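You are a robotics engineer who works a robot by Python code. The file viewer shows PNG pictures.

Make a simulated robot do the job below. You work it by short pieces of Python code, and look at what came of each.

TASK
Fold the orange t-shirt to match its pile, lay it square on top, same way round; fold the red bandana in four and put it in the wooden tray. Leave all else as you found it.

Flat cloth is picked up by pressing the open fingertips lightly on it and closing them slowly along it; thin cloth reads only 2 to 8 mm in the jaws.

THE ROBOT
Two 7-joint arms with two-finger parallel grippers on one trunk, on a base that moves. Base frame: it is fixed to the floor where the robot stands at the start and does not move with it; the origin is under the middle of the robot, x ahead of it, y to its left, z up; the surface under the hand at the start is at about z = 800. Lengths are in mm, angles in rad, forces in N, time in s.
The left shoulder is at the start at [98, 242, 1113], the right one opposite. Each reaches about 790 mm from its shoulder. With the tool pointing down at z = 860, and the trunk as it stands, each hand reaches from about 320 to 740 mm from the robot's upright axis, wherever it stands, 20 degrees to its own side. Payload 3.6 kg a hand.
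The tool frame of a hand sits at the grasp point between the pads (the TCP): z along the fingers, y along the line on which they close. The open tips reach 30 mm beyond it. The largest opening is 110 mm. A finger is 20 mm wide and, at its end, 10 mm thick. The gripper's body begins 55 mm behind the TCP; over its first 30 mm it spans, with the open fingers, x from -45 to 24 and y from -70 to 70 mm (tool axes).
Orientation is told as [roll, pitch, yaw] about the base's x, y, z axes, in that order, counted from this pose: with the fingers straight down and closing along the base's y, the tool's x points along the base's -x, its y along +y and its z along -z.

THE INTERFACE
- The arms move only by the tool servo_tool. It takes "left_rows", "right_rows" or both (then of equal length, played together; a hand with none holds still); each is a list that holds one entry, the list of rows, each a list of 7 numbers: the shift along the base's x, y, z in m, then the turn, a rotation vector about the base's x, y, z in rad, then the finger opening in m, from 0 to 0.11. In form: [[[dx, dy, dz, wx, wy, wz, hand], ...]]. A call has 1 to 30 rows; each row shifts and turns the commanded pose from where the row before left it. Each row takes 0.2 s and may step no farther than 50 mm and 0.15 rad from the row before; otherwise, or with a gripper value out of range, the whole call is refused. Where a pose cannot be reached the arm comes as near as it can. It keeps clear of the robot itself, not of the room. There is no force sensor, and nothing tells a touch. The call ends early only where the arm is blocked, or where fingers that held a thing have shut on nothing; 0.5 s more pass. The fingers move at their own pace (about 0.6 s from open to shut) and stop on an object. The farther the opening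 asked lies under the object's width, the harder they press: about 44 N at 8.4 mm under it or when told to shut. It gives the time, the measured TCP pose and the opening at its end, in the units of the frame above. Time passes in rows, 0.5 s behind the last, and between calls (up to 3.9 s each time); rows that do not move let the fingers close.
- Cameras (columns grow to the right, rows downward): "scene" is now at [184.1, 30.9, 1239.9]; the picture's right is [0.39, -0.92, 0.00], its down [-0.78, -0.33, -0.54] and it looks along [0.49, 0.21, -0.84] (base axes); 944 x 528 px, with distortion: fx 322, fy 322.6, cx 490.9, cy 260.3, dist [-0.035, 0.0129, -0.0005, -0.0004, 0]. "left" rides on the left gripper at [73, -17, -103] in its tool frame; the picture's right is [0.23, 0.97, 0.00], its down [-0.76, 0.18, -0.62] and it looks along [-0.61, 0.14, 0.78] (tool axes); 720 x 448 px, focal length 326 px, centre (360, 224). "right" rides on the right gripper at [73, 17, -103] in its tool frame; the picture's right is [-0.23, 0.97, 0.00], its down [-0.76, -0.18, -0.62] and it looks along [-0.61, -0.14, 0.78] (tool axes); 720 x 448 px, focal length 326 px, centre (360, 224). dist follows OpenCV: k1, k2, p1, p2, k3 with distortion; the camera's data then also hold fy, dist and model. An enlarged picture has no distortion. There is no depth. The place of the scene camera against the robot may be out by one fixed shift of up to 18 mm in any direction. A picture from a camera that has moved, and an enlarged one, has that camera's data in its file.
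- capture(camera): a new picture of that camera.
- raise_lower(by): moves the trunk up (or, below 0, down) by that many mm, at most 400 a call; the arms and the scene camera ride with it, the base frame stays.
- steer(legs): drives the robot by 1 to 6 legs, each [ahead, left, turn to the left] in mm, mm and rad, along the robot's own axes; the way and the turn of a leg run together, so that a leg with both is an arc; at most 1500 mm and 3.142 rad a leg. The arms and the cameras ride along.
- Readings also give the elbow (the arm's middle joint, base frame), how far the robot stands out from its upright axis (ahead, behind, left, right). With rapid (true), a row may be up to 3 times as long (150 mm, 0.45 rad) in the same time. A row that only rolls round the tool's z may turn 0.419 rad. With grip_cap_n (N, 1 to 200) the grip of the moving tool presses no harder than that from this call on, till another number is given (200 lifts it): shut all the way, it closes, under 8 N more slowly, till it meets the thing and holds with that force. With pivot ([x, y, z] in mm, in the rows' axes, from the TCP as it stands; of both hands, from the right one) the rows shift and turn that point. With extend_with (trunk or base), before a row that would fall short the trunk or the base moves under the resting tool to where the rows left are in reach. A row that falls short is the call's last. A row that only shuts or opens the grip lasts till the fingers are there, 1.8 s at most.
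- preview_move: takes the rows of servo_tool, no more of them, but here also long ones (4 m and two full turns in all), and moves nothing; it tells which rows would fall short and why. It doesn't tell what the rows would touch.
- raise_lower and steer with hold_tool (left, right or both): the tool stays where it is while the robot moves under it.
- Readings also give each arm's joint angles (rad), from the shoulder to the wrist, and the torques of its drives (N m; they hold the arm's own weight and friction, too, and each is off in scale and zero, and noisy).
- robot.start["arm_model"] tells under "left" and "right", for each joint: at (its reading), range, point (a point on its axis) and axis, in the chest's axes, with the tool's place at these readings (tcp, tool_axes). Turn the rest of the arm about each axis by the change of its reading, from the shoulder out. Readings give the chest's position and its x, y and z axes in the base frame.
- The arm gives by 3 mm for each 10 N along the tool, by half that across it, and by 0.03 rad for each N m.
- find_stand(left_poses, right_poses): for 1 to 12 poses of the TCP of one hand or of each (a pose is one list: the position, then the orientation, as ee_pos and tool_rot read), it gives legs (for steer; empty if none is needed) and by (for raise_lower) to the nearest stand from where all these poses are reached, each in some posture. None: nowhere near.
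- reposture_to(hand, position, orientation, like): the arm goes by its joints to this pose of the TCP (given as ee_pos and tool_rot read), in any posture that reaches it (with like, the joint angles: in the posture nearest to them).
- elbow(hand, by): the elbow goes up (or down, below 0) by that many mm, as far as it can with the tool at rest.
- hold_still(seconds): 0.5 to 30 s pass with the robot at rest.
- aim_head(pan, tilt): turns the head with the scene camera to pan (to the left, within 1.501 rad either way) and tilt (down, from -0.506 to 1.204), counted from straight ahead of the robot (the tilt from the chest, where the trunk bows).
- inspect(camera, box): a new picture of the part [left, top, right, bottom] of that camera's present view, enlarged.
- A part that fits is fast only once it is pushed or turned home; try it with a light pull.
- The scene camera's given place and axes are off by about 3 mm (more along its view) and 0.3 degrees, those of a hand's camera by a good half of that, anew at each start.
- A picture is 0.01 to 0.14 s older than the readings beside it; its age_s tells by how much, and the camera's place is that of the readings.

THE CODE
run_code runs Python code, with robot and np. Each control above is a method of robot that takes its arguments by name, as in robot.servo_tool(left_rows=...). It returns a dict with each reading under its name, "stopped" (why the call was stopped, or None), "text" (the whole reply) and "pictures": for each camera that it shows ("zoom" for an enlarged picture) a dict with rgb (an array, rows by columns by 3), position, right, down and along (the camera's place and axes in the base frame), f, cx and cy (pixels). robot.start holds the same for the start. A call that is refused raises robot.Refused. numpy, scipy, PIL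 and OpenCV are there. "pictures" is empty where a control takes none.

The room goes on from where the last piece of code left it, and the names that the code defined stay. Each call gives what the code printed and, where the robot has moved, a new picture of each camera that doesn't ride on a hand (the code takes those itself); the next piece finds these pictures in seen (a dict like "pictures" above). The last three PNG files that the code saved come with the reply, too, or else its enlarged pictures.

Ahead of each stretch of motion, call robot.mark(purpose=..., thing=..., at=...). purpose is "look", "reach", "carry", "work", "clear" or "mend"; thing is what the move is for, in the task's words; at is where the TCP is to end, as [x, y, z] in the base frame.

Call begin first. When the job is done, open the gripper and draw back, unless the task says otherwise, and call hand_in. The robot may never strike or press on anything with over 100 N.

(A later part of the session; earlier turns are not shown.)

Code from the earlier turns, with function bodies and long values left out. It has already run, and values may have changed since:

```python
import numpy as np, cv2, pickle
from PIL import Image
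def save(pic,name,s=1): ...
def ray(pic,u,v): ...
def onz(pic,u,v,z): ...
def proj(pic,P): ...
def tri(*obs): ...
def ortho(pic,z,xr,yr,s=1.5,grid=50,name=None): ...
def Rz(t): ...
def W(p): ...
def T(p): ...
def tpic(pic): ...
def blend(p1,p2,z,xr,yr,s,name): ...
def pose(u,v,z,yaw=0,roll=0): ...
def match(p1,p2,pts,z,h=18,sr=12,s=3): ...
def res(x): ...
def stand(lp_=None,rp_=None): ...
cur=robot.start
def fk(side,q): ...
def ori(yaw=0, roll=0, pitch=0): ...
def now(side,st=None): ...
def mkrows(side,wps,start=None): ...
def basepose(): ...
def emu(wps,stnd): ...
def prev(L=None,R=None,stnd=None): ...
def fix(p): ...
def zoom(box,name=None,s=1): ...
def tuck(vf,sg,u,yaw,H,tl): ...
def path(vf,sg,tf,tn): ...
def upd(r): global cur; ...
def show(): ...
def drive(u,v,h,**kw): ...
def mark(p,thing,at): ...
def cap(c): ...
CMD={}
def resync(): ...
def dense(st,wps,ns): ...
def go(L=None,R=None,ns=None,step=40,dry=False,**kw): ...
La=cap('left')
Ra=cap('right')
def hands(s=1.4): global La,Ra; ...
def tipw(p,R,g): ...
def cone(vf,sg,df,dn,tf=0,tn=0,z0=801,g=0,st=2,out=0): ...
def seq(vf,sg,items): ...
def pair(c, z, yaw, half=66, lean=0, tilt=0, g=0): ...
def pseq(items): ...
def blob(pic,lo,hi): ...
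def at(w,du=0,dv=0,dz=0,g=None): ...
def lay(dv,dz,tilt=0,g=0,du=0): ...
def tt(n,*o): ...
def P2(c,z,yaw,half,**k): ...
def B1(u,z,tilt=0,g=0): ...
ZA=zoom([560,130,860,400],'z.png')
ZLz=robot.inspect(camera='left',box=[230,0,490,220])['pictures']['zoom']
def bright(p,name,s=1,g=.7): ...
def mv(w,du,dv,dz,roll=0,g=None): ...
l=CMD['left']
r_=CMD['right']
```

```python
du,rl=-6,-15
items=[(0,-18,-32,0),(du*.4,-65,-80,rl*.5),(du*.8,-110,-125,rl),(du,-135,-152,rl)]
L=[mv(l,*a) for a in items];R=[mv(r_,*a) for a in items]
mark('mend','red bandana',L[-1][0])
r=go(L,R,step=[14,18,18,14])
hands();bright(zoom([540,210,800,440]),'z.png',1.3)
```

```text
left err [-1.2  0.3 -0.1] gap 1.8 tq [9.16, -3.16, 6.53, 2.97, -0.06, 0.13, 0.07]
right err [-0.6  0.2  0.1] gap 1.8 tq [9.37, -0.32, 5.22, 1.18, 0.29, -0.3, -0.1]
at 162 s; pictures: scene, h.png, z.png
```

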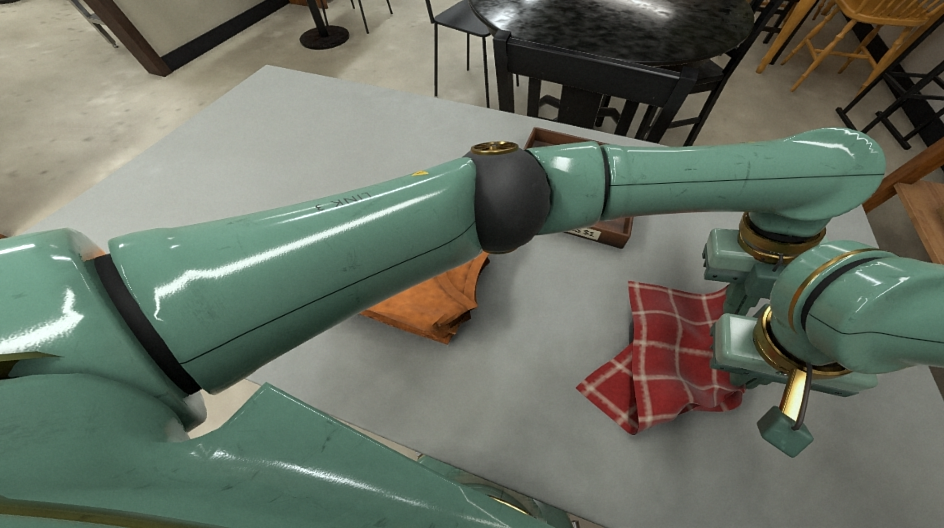

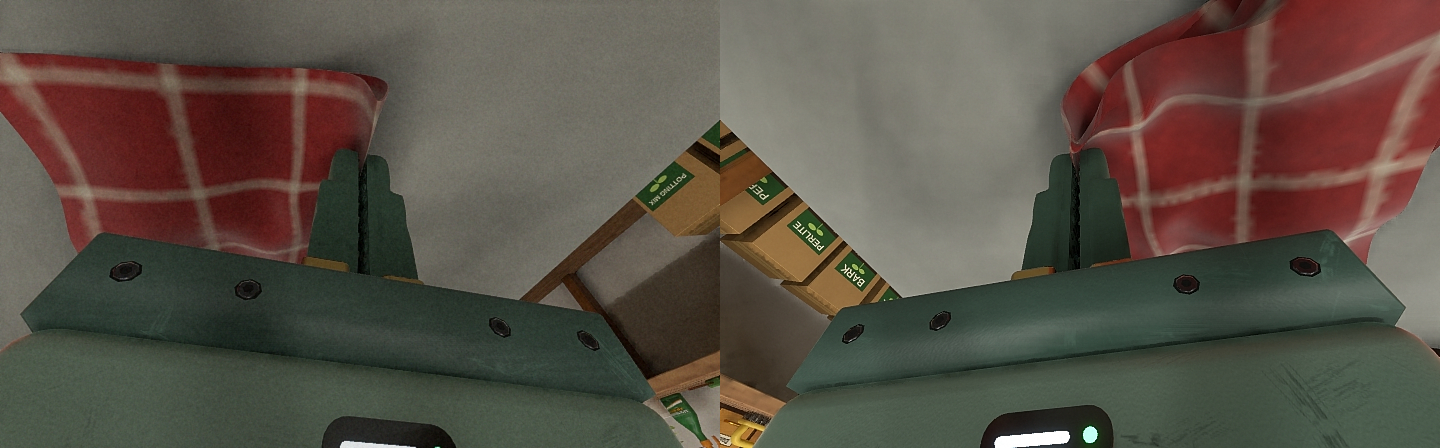

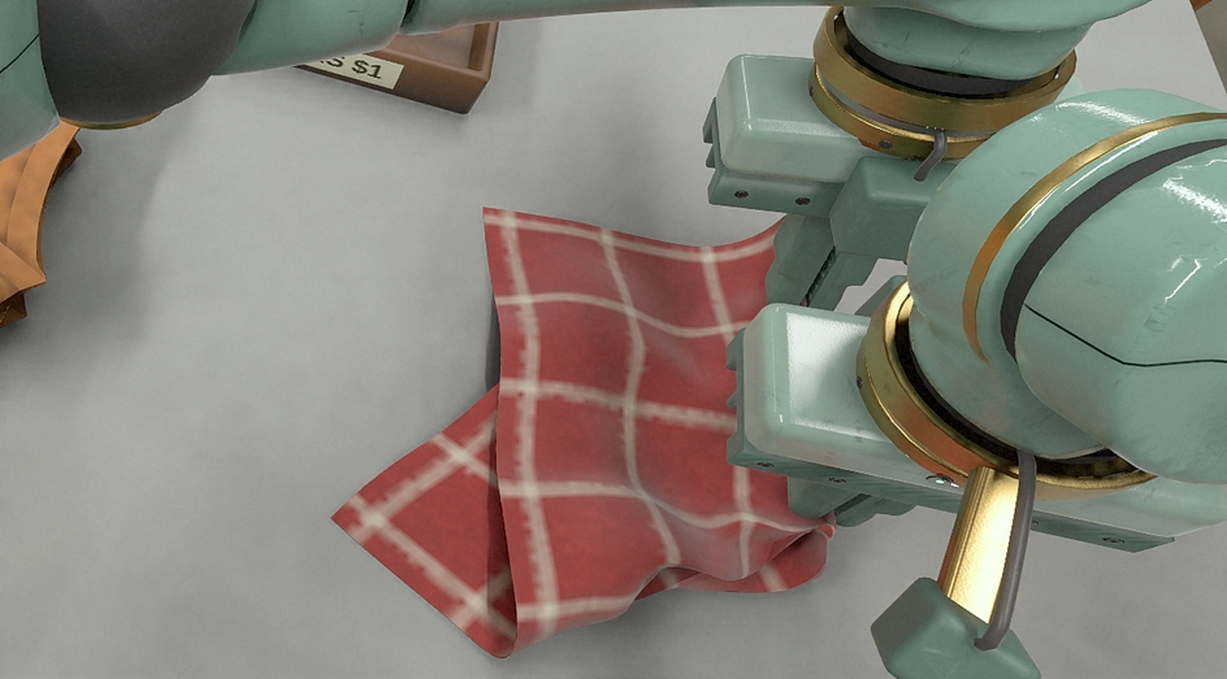

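```python
ZA=zoom([540,210,800,460]);ortho(tpic(ZA),802,(370,680),(-450,-150),3,grid=25,name='o.png')
```

```text
at 162 s; pictures: o.png
```

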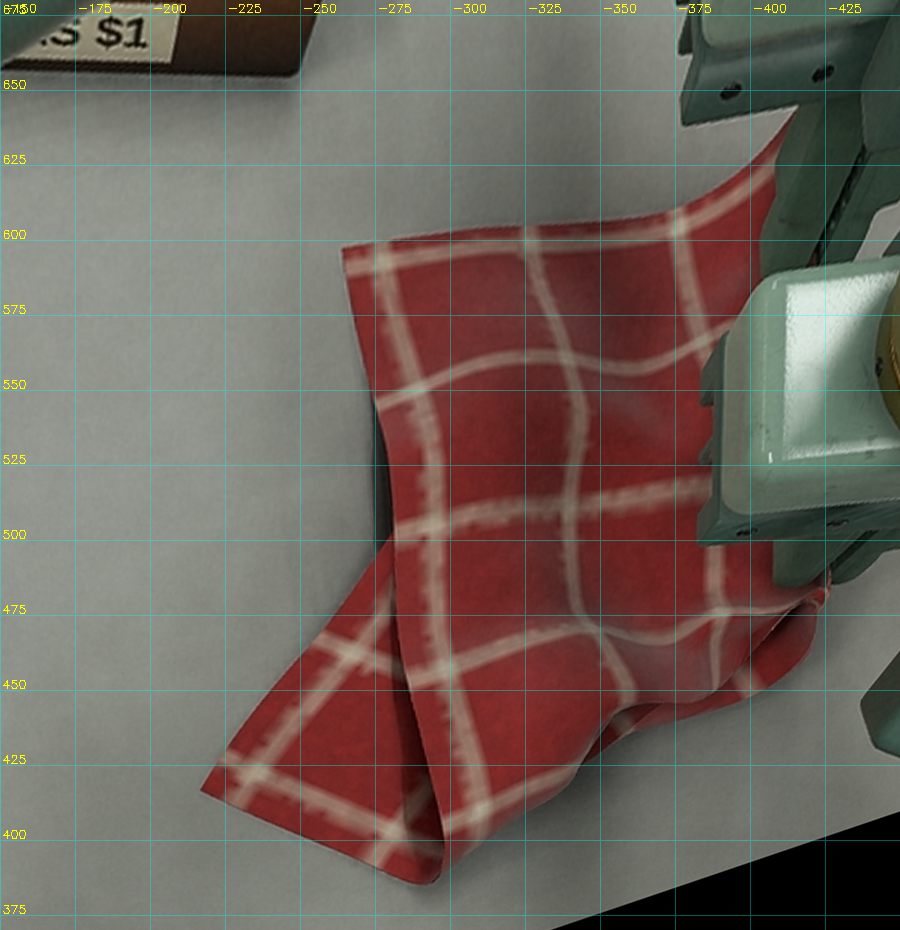

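```python
l=CMD['left'];r_=CMD['right']
Lp=[mv(l,0,-4,2,0,24),mv(l,0,5,45,5,30),tipw((570,-270,915),ori(-165),34),tipw((480,-215,905),ori(-130),34),tipw((430,-242,850),ori(-114),34)]
Rp=[mv(r_,0,-4,2,0,24),mv(r_,0,-5,45,5,30),tipw((490,-430,905),ori(50),34),tipw((560,-390,905),ori(130),34),tipw((588,-298,850),ori(192),34)]
Lq=[tipw((430,-242,798),ori(-114),34),tipw((450,-225,900),ori(-110),0),tipw((540,-160,1020),ori(-98),0),tipw((625,-125,1125),ori(-90),0),tipw((475,-125,935),ori(-90),0),tipw((600,-125,810),ori(-90),0)]
Rq=[tipw((588,-298,798),ori(192),34),tipw((595,-320,900),ori(170),0),tipw((610,-385,1020),ori(120),0),tipw((625,-415,1115),ori(90),0),tipw((475,-415,925),ori(90),0),tipw((590,-415,810),ori(90),0)]
print(prev(Lp+Lq,Rp+Rq)['text'])
```

```text
every row is in reach
at 162 s; pictures: scene
```

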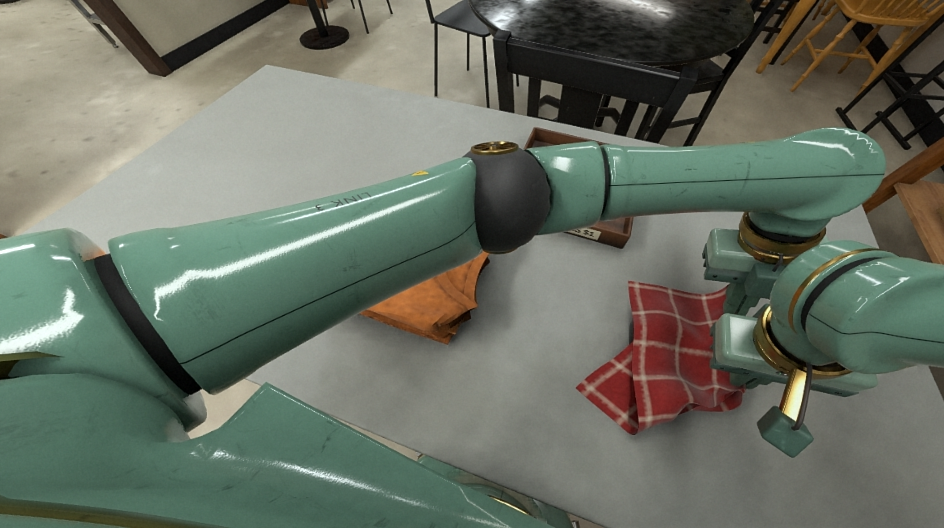

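```python
Rp[2]=tipw((482,-440,900),ori(12),34);Rp[3]=tipw((555,-410,905),ori(120),34);Lp[2]=tipw((580,-280,910),ori(-172),34)
go(Lp,Rp,dry=True)
mark('mend','red bandana',Lp[-1][0])
r=go(Lp,Rp,ns=[3,3,4,8,6]);show()
hands()
a=ortho(tpic(La),802,(370,640),(-400,-170),2.8,grid=25);b=ortho(tpic(Ra),802,(370,640),(-400,-170),2.8,grid=25)
Image.fromarray(np.hstack([a,b])).save('o.png')
```

```text
29 every row is in reach
left err [-1.8  1.  -0.2] gap 33.9 tq [7.3, 0.79, 8.53, 0.9, -0.12, -0.19, 0.07]
right err [-1.  -1.   1.5] gap 33.9 tq [11.78, 0.6, 6.99, 1.67, 0.1, 0.01, -0.08]
left [ 428.2 -241.   879.8] [-1.139e+02 -0.000e+00 -1.000e-01] gap 33.9 q [1.812, -0.002, -1.738, 2.009, 2.032, -1.689, 0.607]
right [ 587.  -299.   881.5] [-1.681e+02  1.000e-01  1.000e-01] gap 33.9 q [1.529, 0.522, -1.395, 1.855, 2.066, -2.063, -1.422]
base [ 116.  -160.4   -4. ] t 170.0
at 170 s; pictures: scene, h.png, o.png
```

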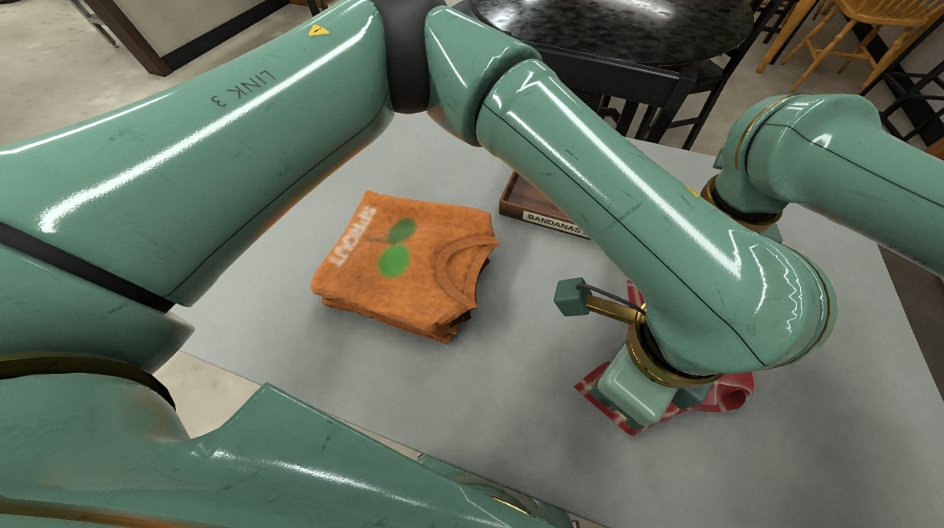

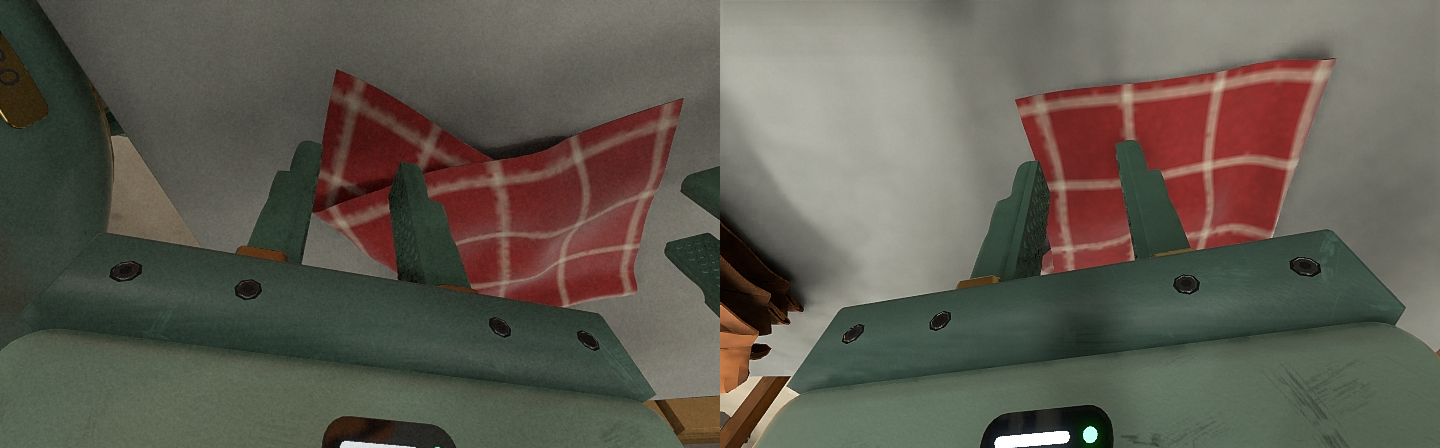

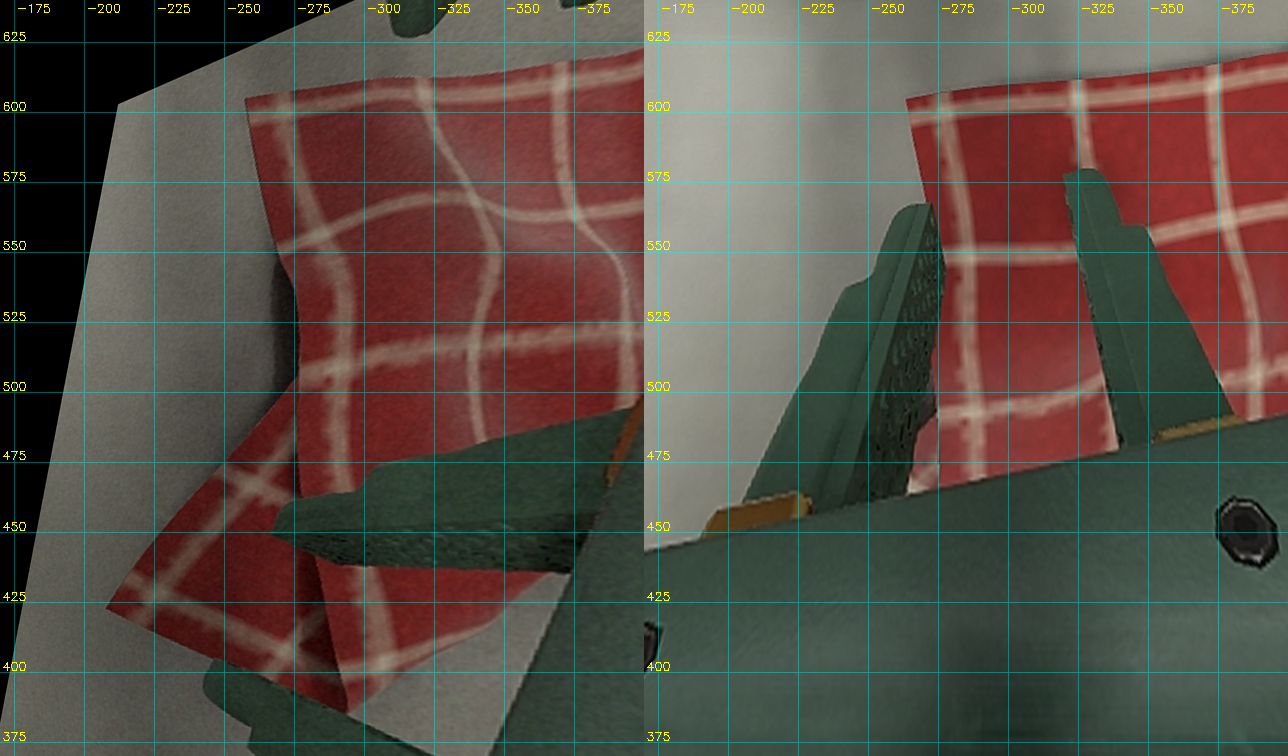

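```python
l=tipw((437.5,-234.5,797.5),ori(-114),34);r_=tipw((596.5,-296.5,796.5),ori(191),34)
mark('mend','red bandana',l[0])
r=go([at(l,dz=16),l],[at(r_,dz=16),r_],step=[18,5])
eL=now('left')[0][2]-l[0][2];eR=now('right')[0][2]-r_[0][2]
if 2<eL<8 and 2<eR<8:
    r=go([at(l,g=0)]*2,[at(r_,g=0)]*2,ns=[8,2])
hands()
```

```text
left err [-0.7  0.3  3.8] gap 33.9 tq [5.95, -0.69, 4.74, 1.33, 0.32, -0.01, 0.08]
right err [-0.5 -0.2  5.2] gap 33.9 tq [8.84, 0.44, 3.5, 1.78, 0.31, 0.09, -0.08]
left err [-1.8 -0.2  3.8] gap 1.4 tq [5.83, -0.7, 4.86, 0.8, -0.25, -0.11, 0.06]
right err [-0.6 -0.6  5.2] gap 0.0 tq [9.25, 0.14, 4.53, 1.59, 0.15, 0.28, -0.1]
at 180 s; pictures: scene, h.png
```

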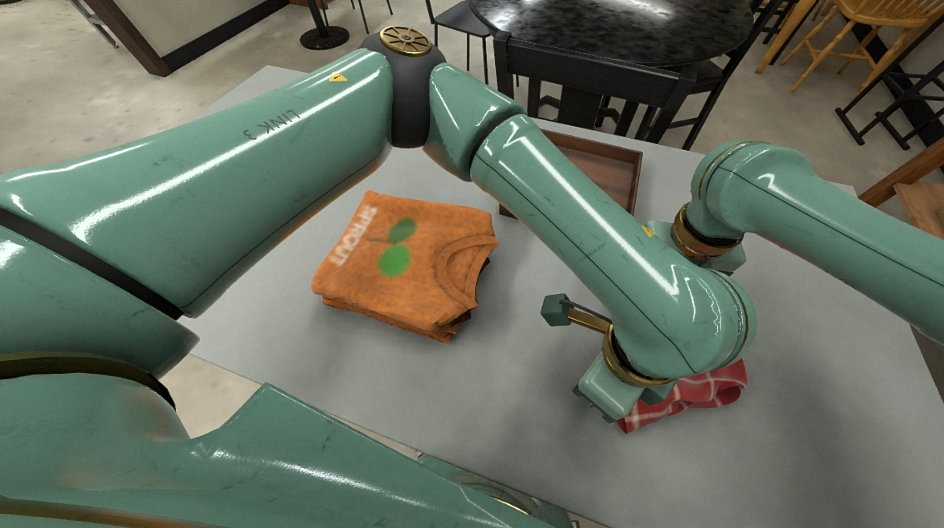

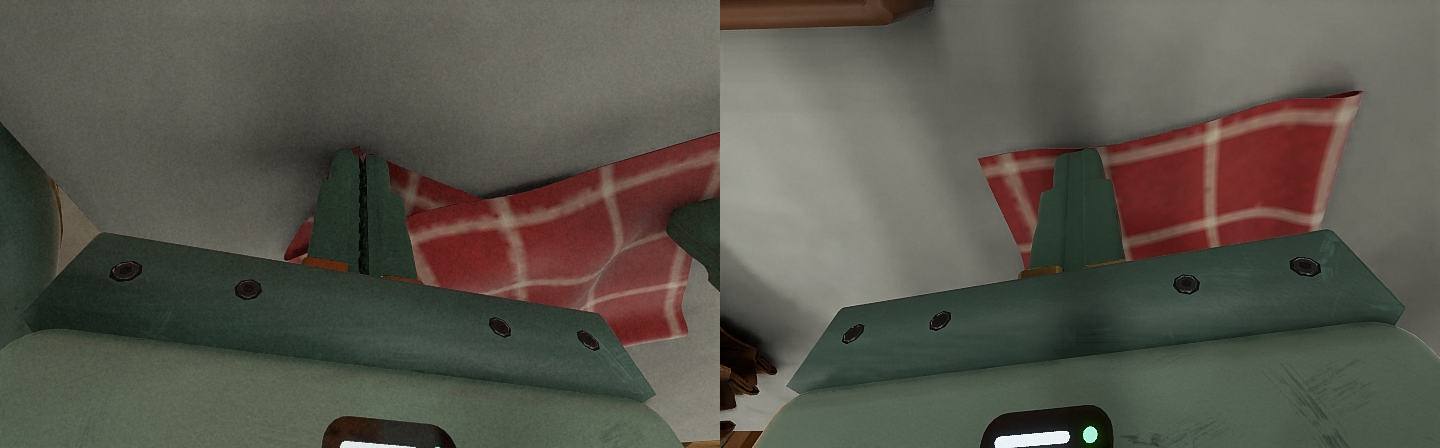

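```python
bright(robot.inspect(camera='right',box=[240,80,480,240])['pictures']['zoom'],'zr.png',1.4)
bright(robot.inspect(camera='left',box=[270,110,450,270])['pictures']['zoom'],'zl.png',1.3)
a=ortho(tpic(La),802,(370,640),(-400,-170),2.8,grid=25);b=ortho(tpic(Ra),802,(370,640),(-400,-170),2.8,grid=25)
Image.fromarray(np.hstack([a,b])).save('o.png')
```

```text
at 180 s; pictures: zr.png, zl.png, o.png
```

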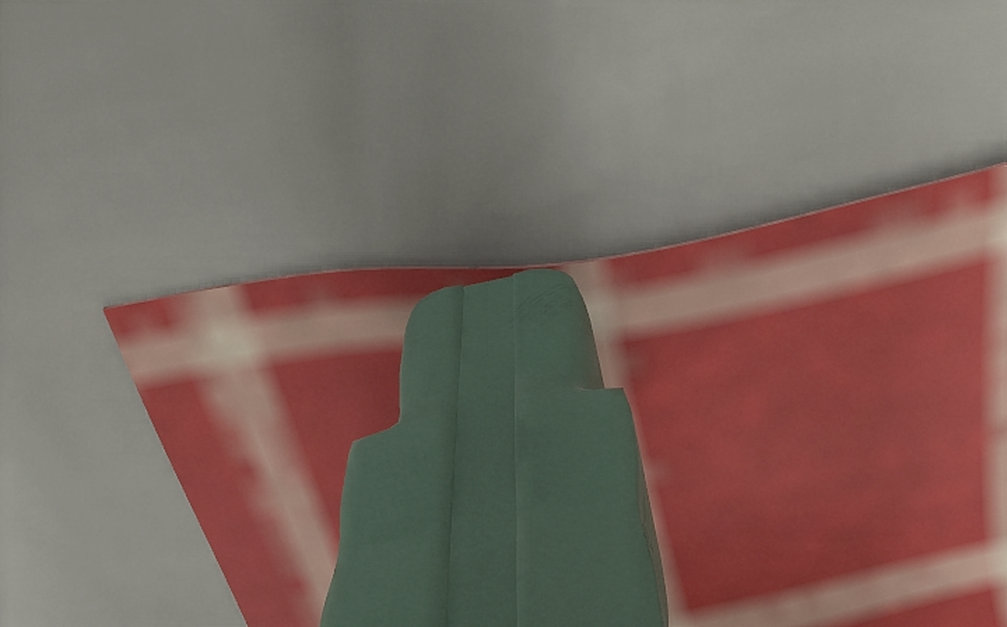

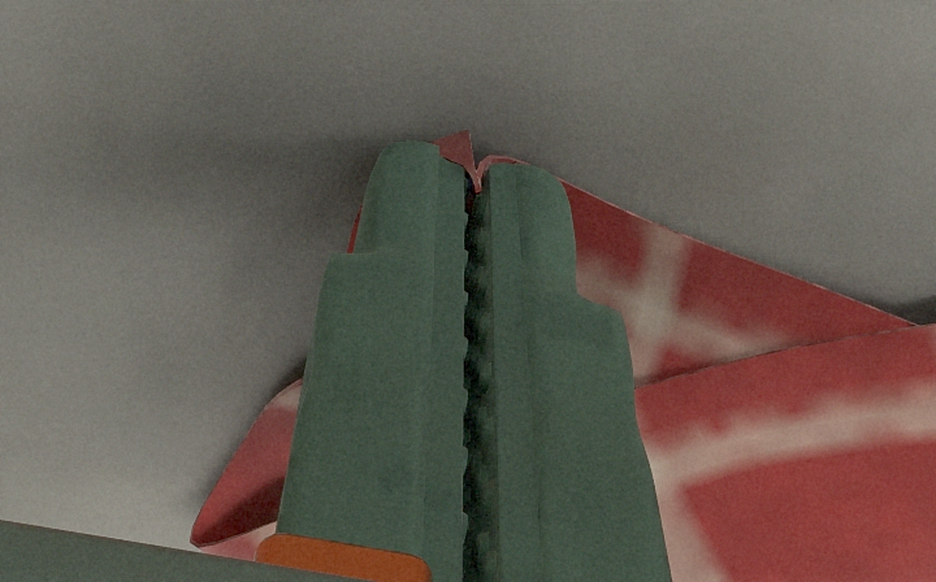

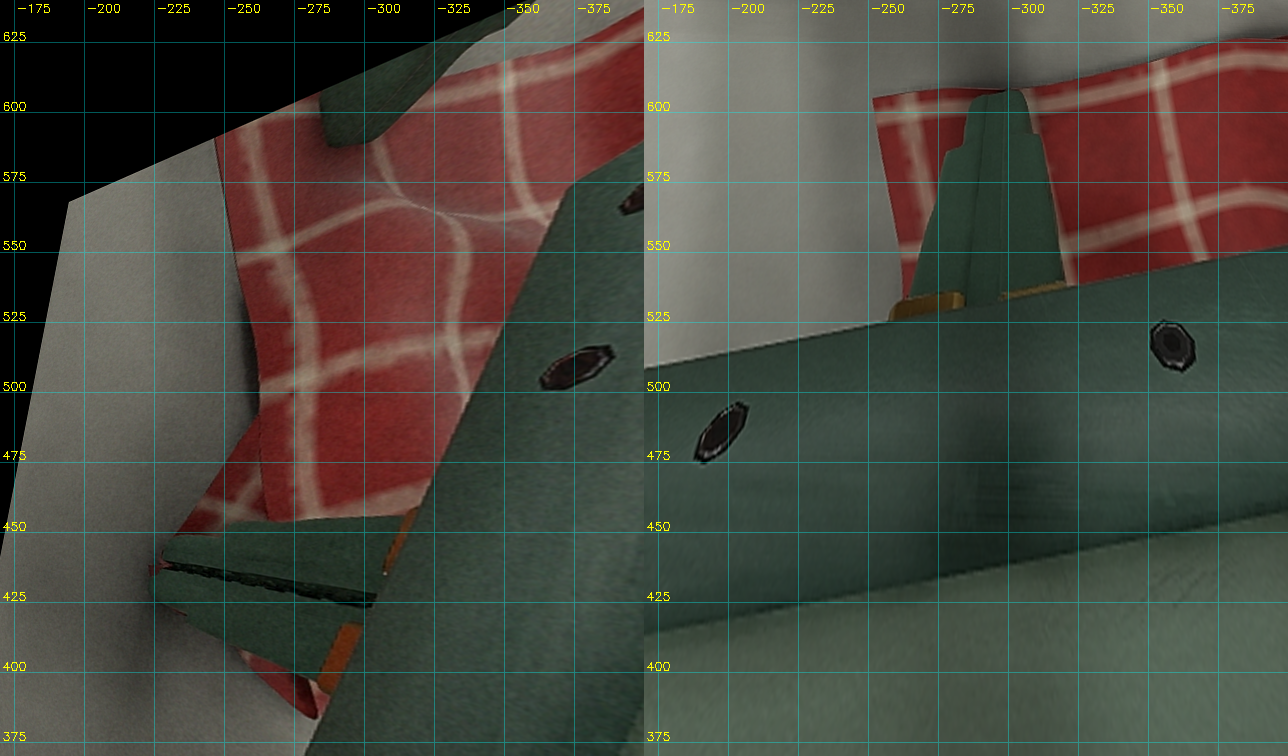

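```python
r0=CMD['right'];r_=tipw((592.5,-286.5,796),ori(191,-2),46)
mark('mend','red bandana',r_[0])
r=go(R=[at(r0,dz=16,g=0),at(r_,dz=17),r_],ns=[2,3,4])
r=go(R=[at(r_,dv=4,g=22)],ns=[5])
Ra=cap('right');bright(robot.inspect(camera='right',box=[240,80,480,240])['pictures']['zoom'],'zr.png',1.4)
```

```text
right err [-0.7 -0.7  5.2] gap 45.8 tq [9.26, 0.8, 5.0, 1.39, -0.02, 0.0, -0.12]
right err [-0.5 -1.1  5. ] gap 21.7 tq [9.66, -0.39, 4.39, 1.38, 0.11, 0.11, -0.1]
at 184 s; pictures: scene, zr.png
```

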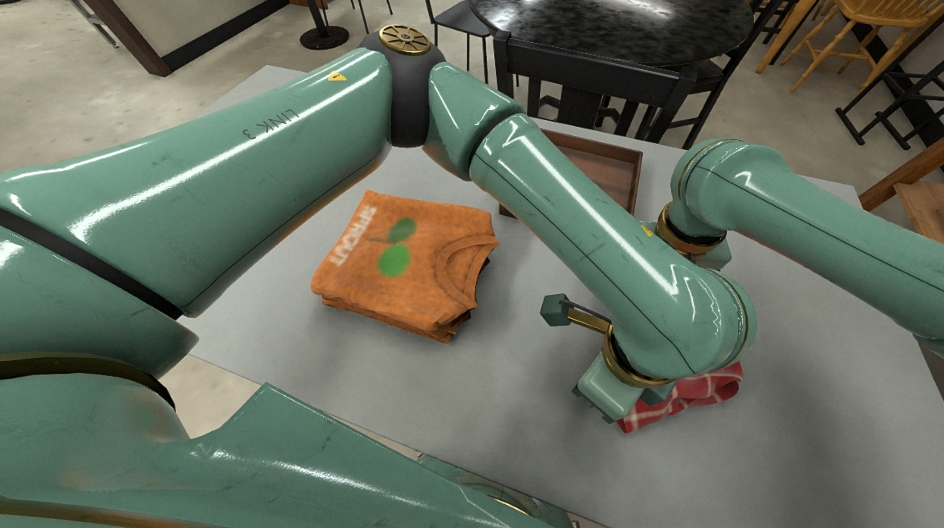

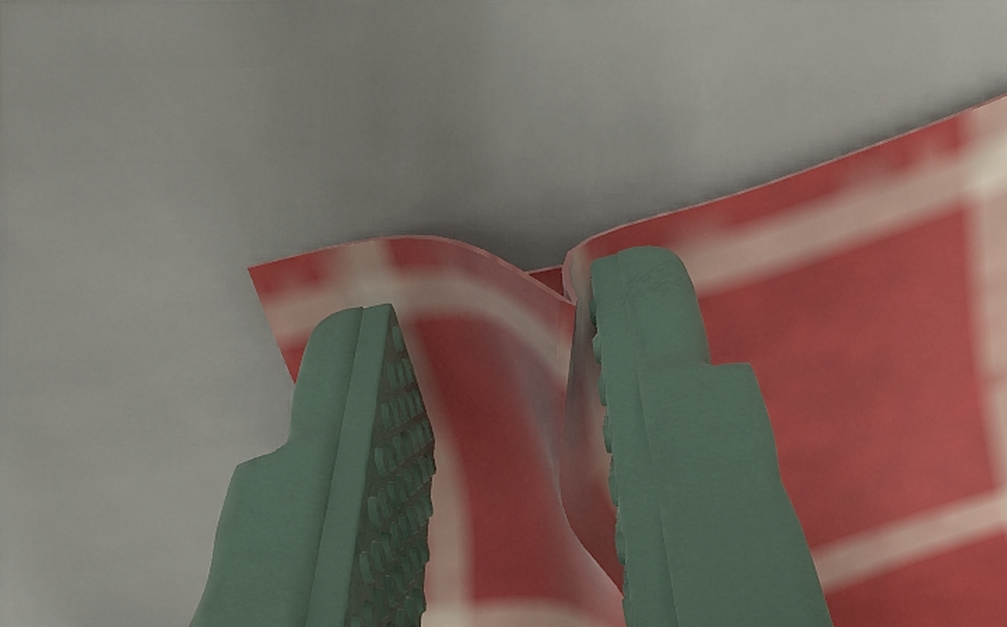

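```python
r=go(R=[at(r_,dv=6,g=0)]*2,ns=[5,2])
print(cur['left_finger_gap'],cur['right_finger_gap'])
if 0.7<cur['right_finger_gap']<4:
    L=[tipw((437,-230,822),ori(-113),0),tipw((460,-205,900),ori(-108),0),tipw((540,-160,1010),ori(-98),0),tipw((610,-135,1105),ori(-91),0)]
    R=[tipw((594,-283,822),ori(188),0),tipw((600,-320,895),ori(160),0),tipw((608,-380,998),ori(118),0),tipw((615,-405,1090),ori(92),0)]
    mark('mend','red bandana',L[-1][0])
    r=go(L,R,step=[9,20,24,22]);show()
hands();bright(zoom([440,0,944,420]),'z.png',1.3)
```

```text
right err [-0.5 -1.3  5.6] gap 5.2 tq [9.28, -0.14, 4.58, 1.59, 0.12, 0.32, -0.11]
1.4 5.2
at 191 s; pictures: scene, h.png, z.png
```

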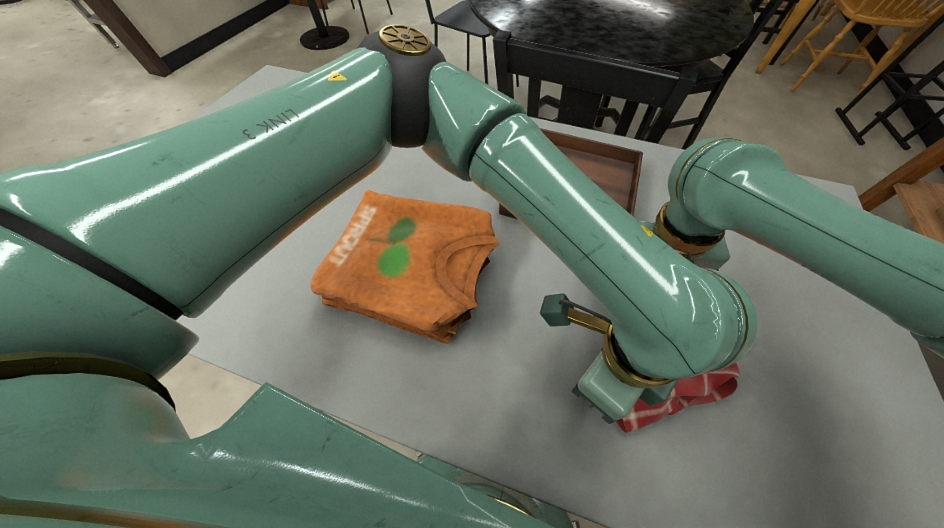

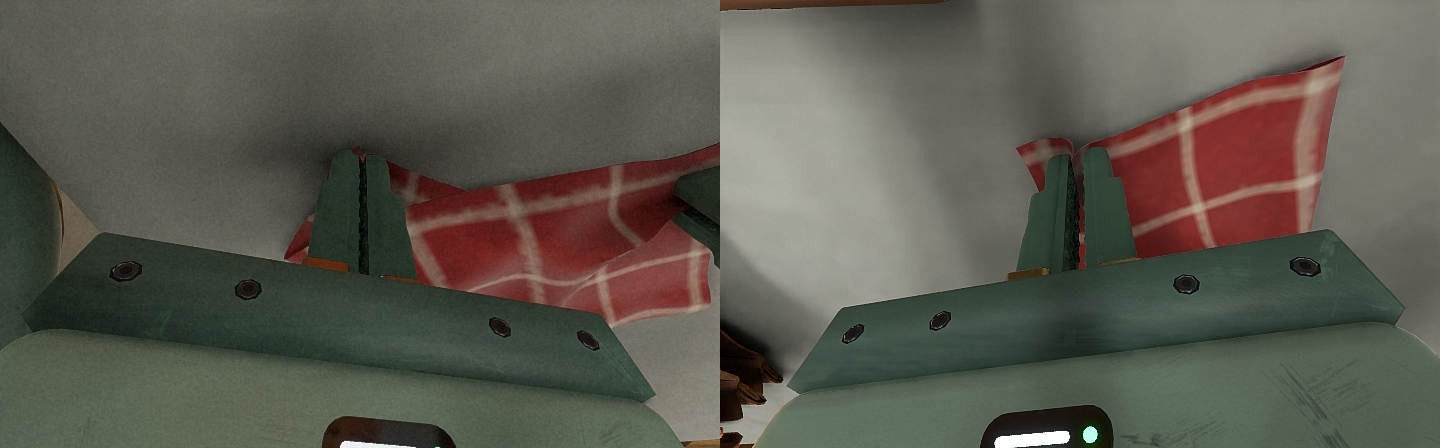

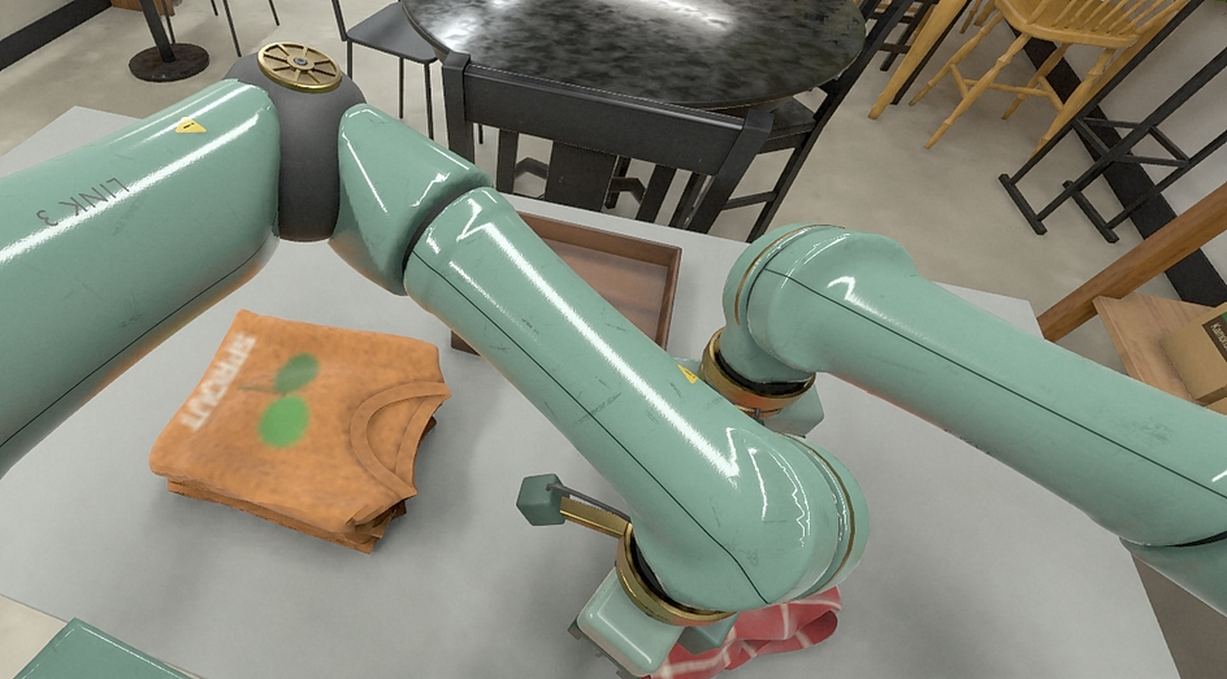

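```python
bright(robot.inspect(camera='right',box=[280,110,440,210])['pictures']['zoom'],'zr0.png',1.3)
L=[tipw((437,-231,822),ori(-113),0),tipw((452,-212,885),ori(-109),0)]
R=[tipw((594,-283,822),ori(188),0),tipw((598,-312,880),ori(168),0)]
mark('mend','red bandana',L[-1][0])
r=go(L,R,step=[9,18])
hands();bright(robot.inspect(camera='right',box=[220,0,560,260])['pictures']['zoom'],'zr.png',1.5)
```

```text
left err [-0.2  0.5  0.1] gap 1.4 tq [7.98, 0.05, 8.17, 0.17, -0.06, -0.16, 0.09]
right err [-0.7 -0.   2.3] gap 1.8 tq [11.75, 0.4, 7.3, 1.18, 0.12, 0.01, -0.11]
at 194 s; pictures: scene, zr0.png, h.png, zr.png
```

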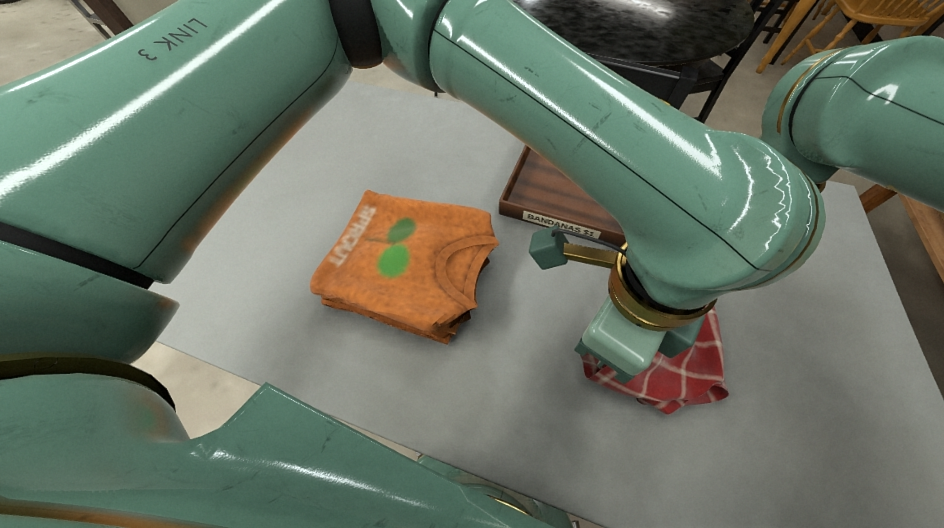

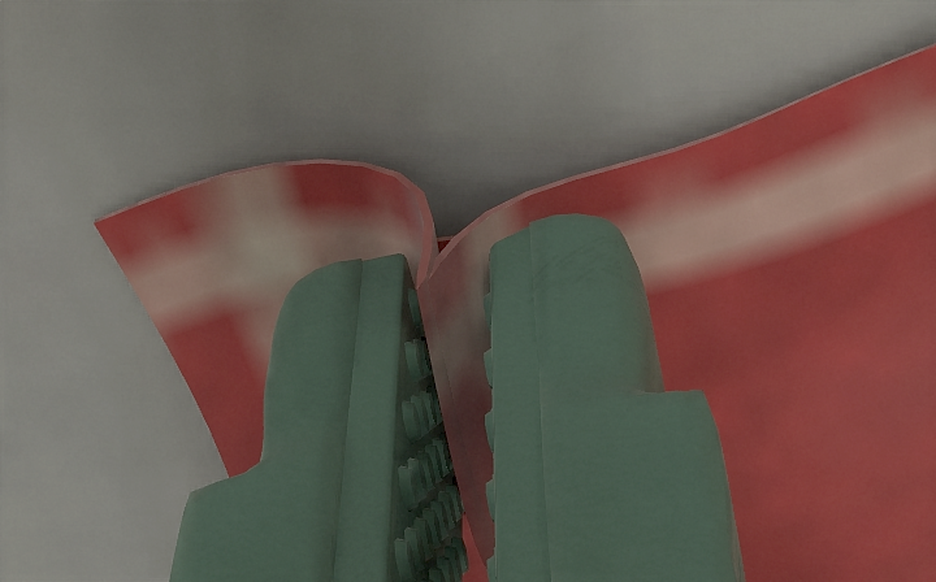

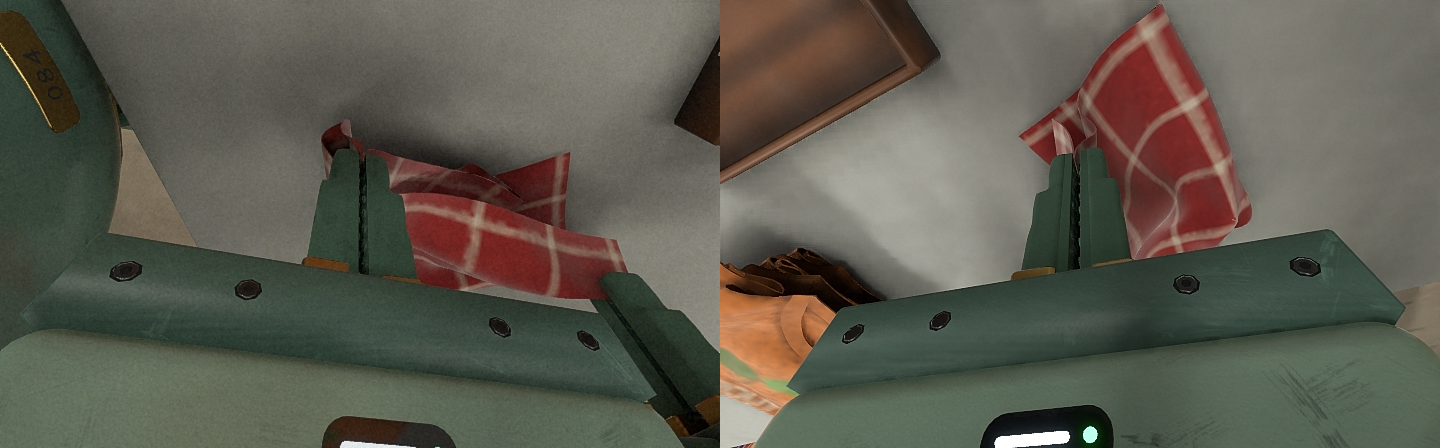

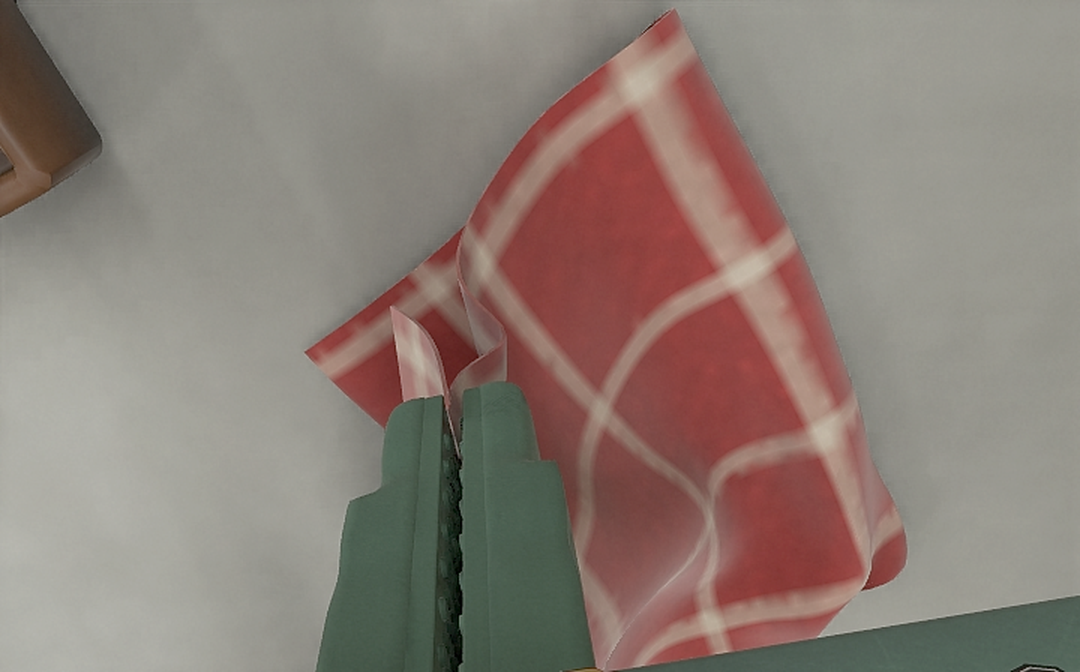

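```python
L=[tipw((535,-165,1000),ori(-99),0),tipw((600,-137,1090),ori(-91),0),tipw((612,-132,1118),ori(-90),0)]
R=[tipw((606,-378,988),ori(120),0),tipw((608,-402,1075),ori(94),0),tipw((612,-408,1100),ori(90),0)]
mark('mend','red bandana',L[-1][0])
r=go(L,R,step=[24,22,12]);show()
hands();ZA=zoom([440,0,944,380]);bright(ZA,'z.png',1.3)
```

```text
left err [-0.6  0.2 -0.9] gap 1.4 tq [8.76, 1.27, 7.59, -1.53, -0.26, -0.09, 0.11]
right err [-1.2  0.2  1.7] gap 1.8 tq [11.24, -1.93, 6.5, -1.16, 0.02, 0.07, -0.08]
left [ 611.4 -131.8 1147.1] [-90.1   0.1  -0.1] gap 1.4 q [2.365, 0.326, -1.656, 1.471, 2.845, -2.142, 0.403]
right [ 610.8 -407.8 1131.7] [90.2 -0.   0.1] gap 1.8 q [2.379, 0.681, -1.749, 1.59, 2.808, -2.199, 0.044]
base [ 116.  -160.4   -4.1] t 197.5
at 198 s; pictures: scene, h.png, z.png
```

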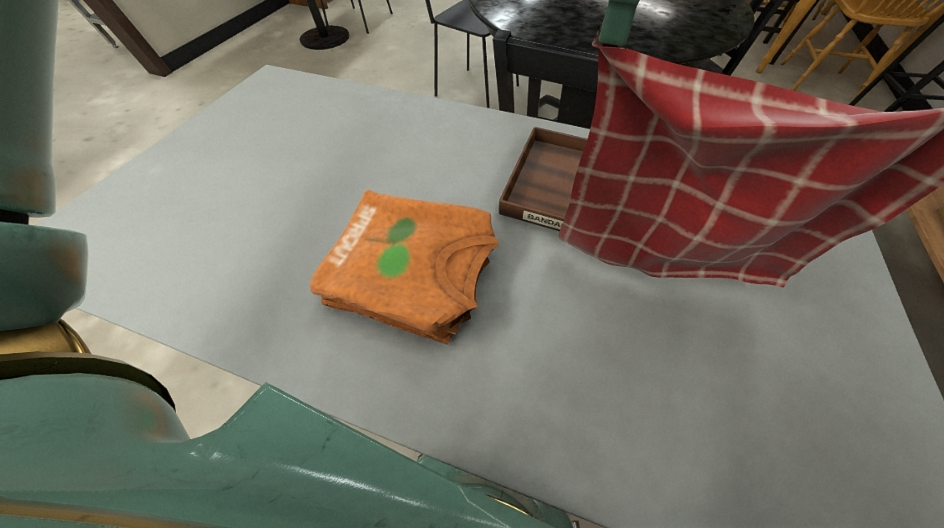

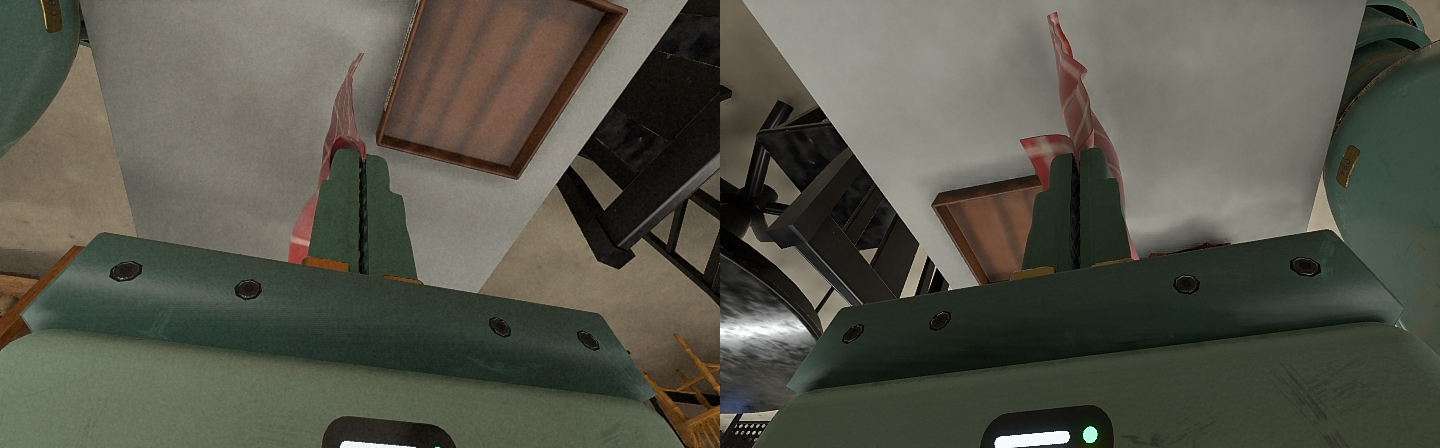

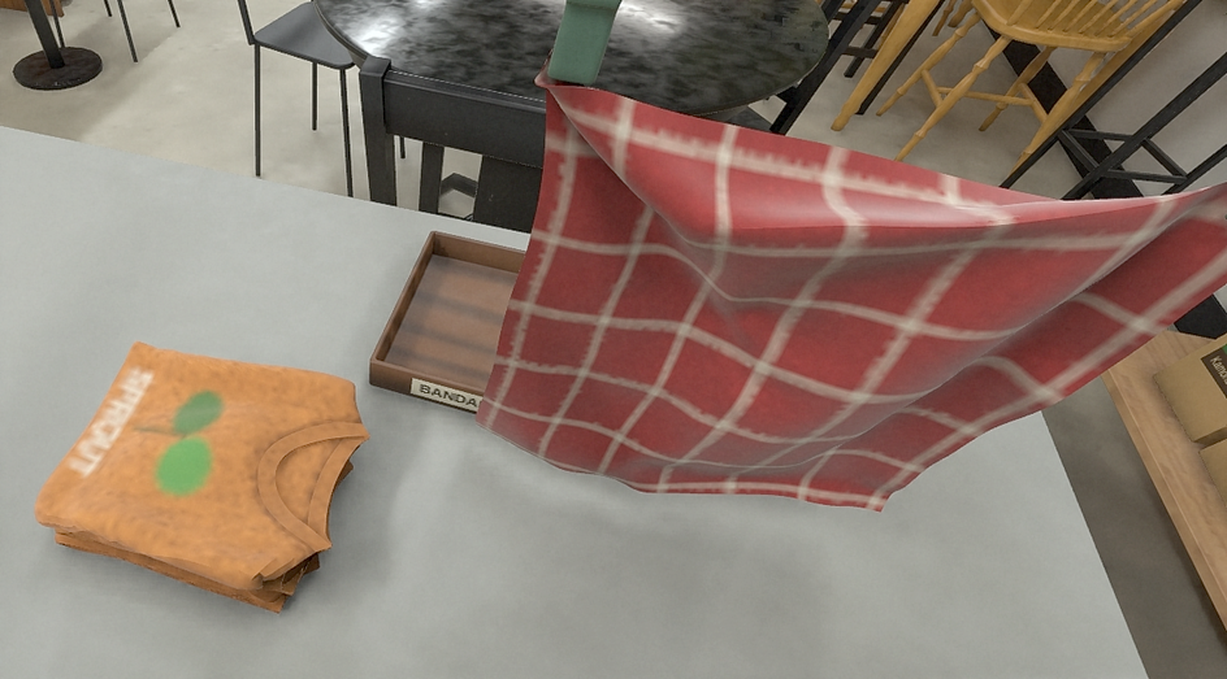

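```python
L=[tipw((616,-123,1114),ori(-90),0)];R=[tipw((616,-417,1095),ori(90),0)]
r=go(L,R,ns=[3])
hands();ZA=zoom([440,0,944,380]);bright(ZA,'z.png',1.3)
ZB=zoom([530,190,850,320]);bright(ZB,'z2.png',1.3)
```

```text
left err [-0.5  0.4 -0.8] gap 1.4 tq [9.38, 0.71, 7.3, -1.68, -0.22, -0.38, 0.08]
right err [-0.9 -0.2  1.2] gap 1.8 tq [10.99, -1.94, 6.43, -1.12, -0.04, -0.17, -0.06]
at 202 s; pictures: scene, h.png, z.png, z2.png
```

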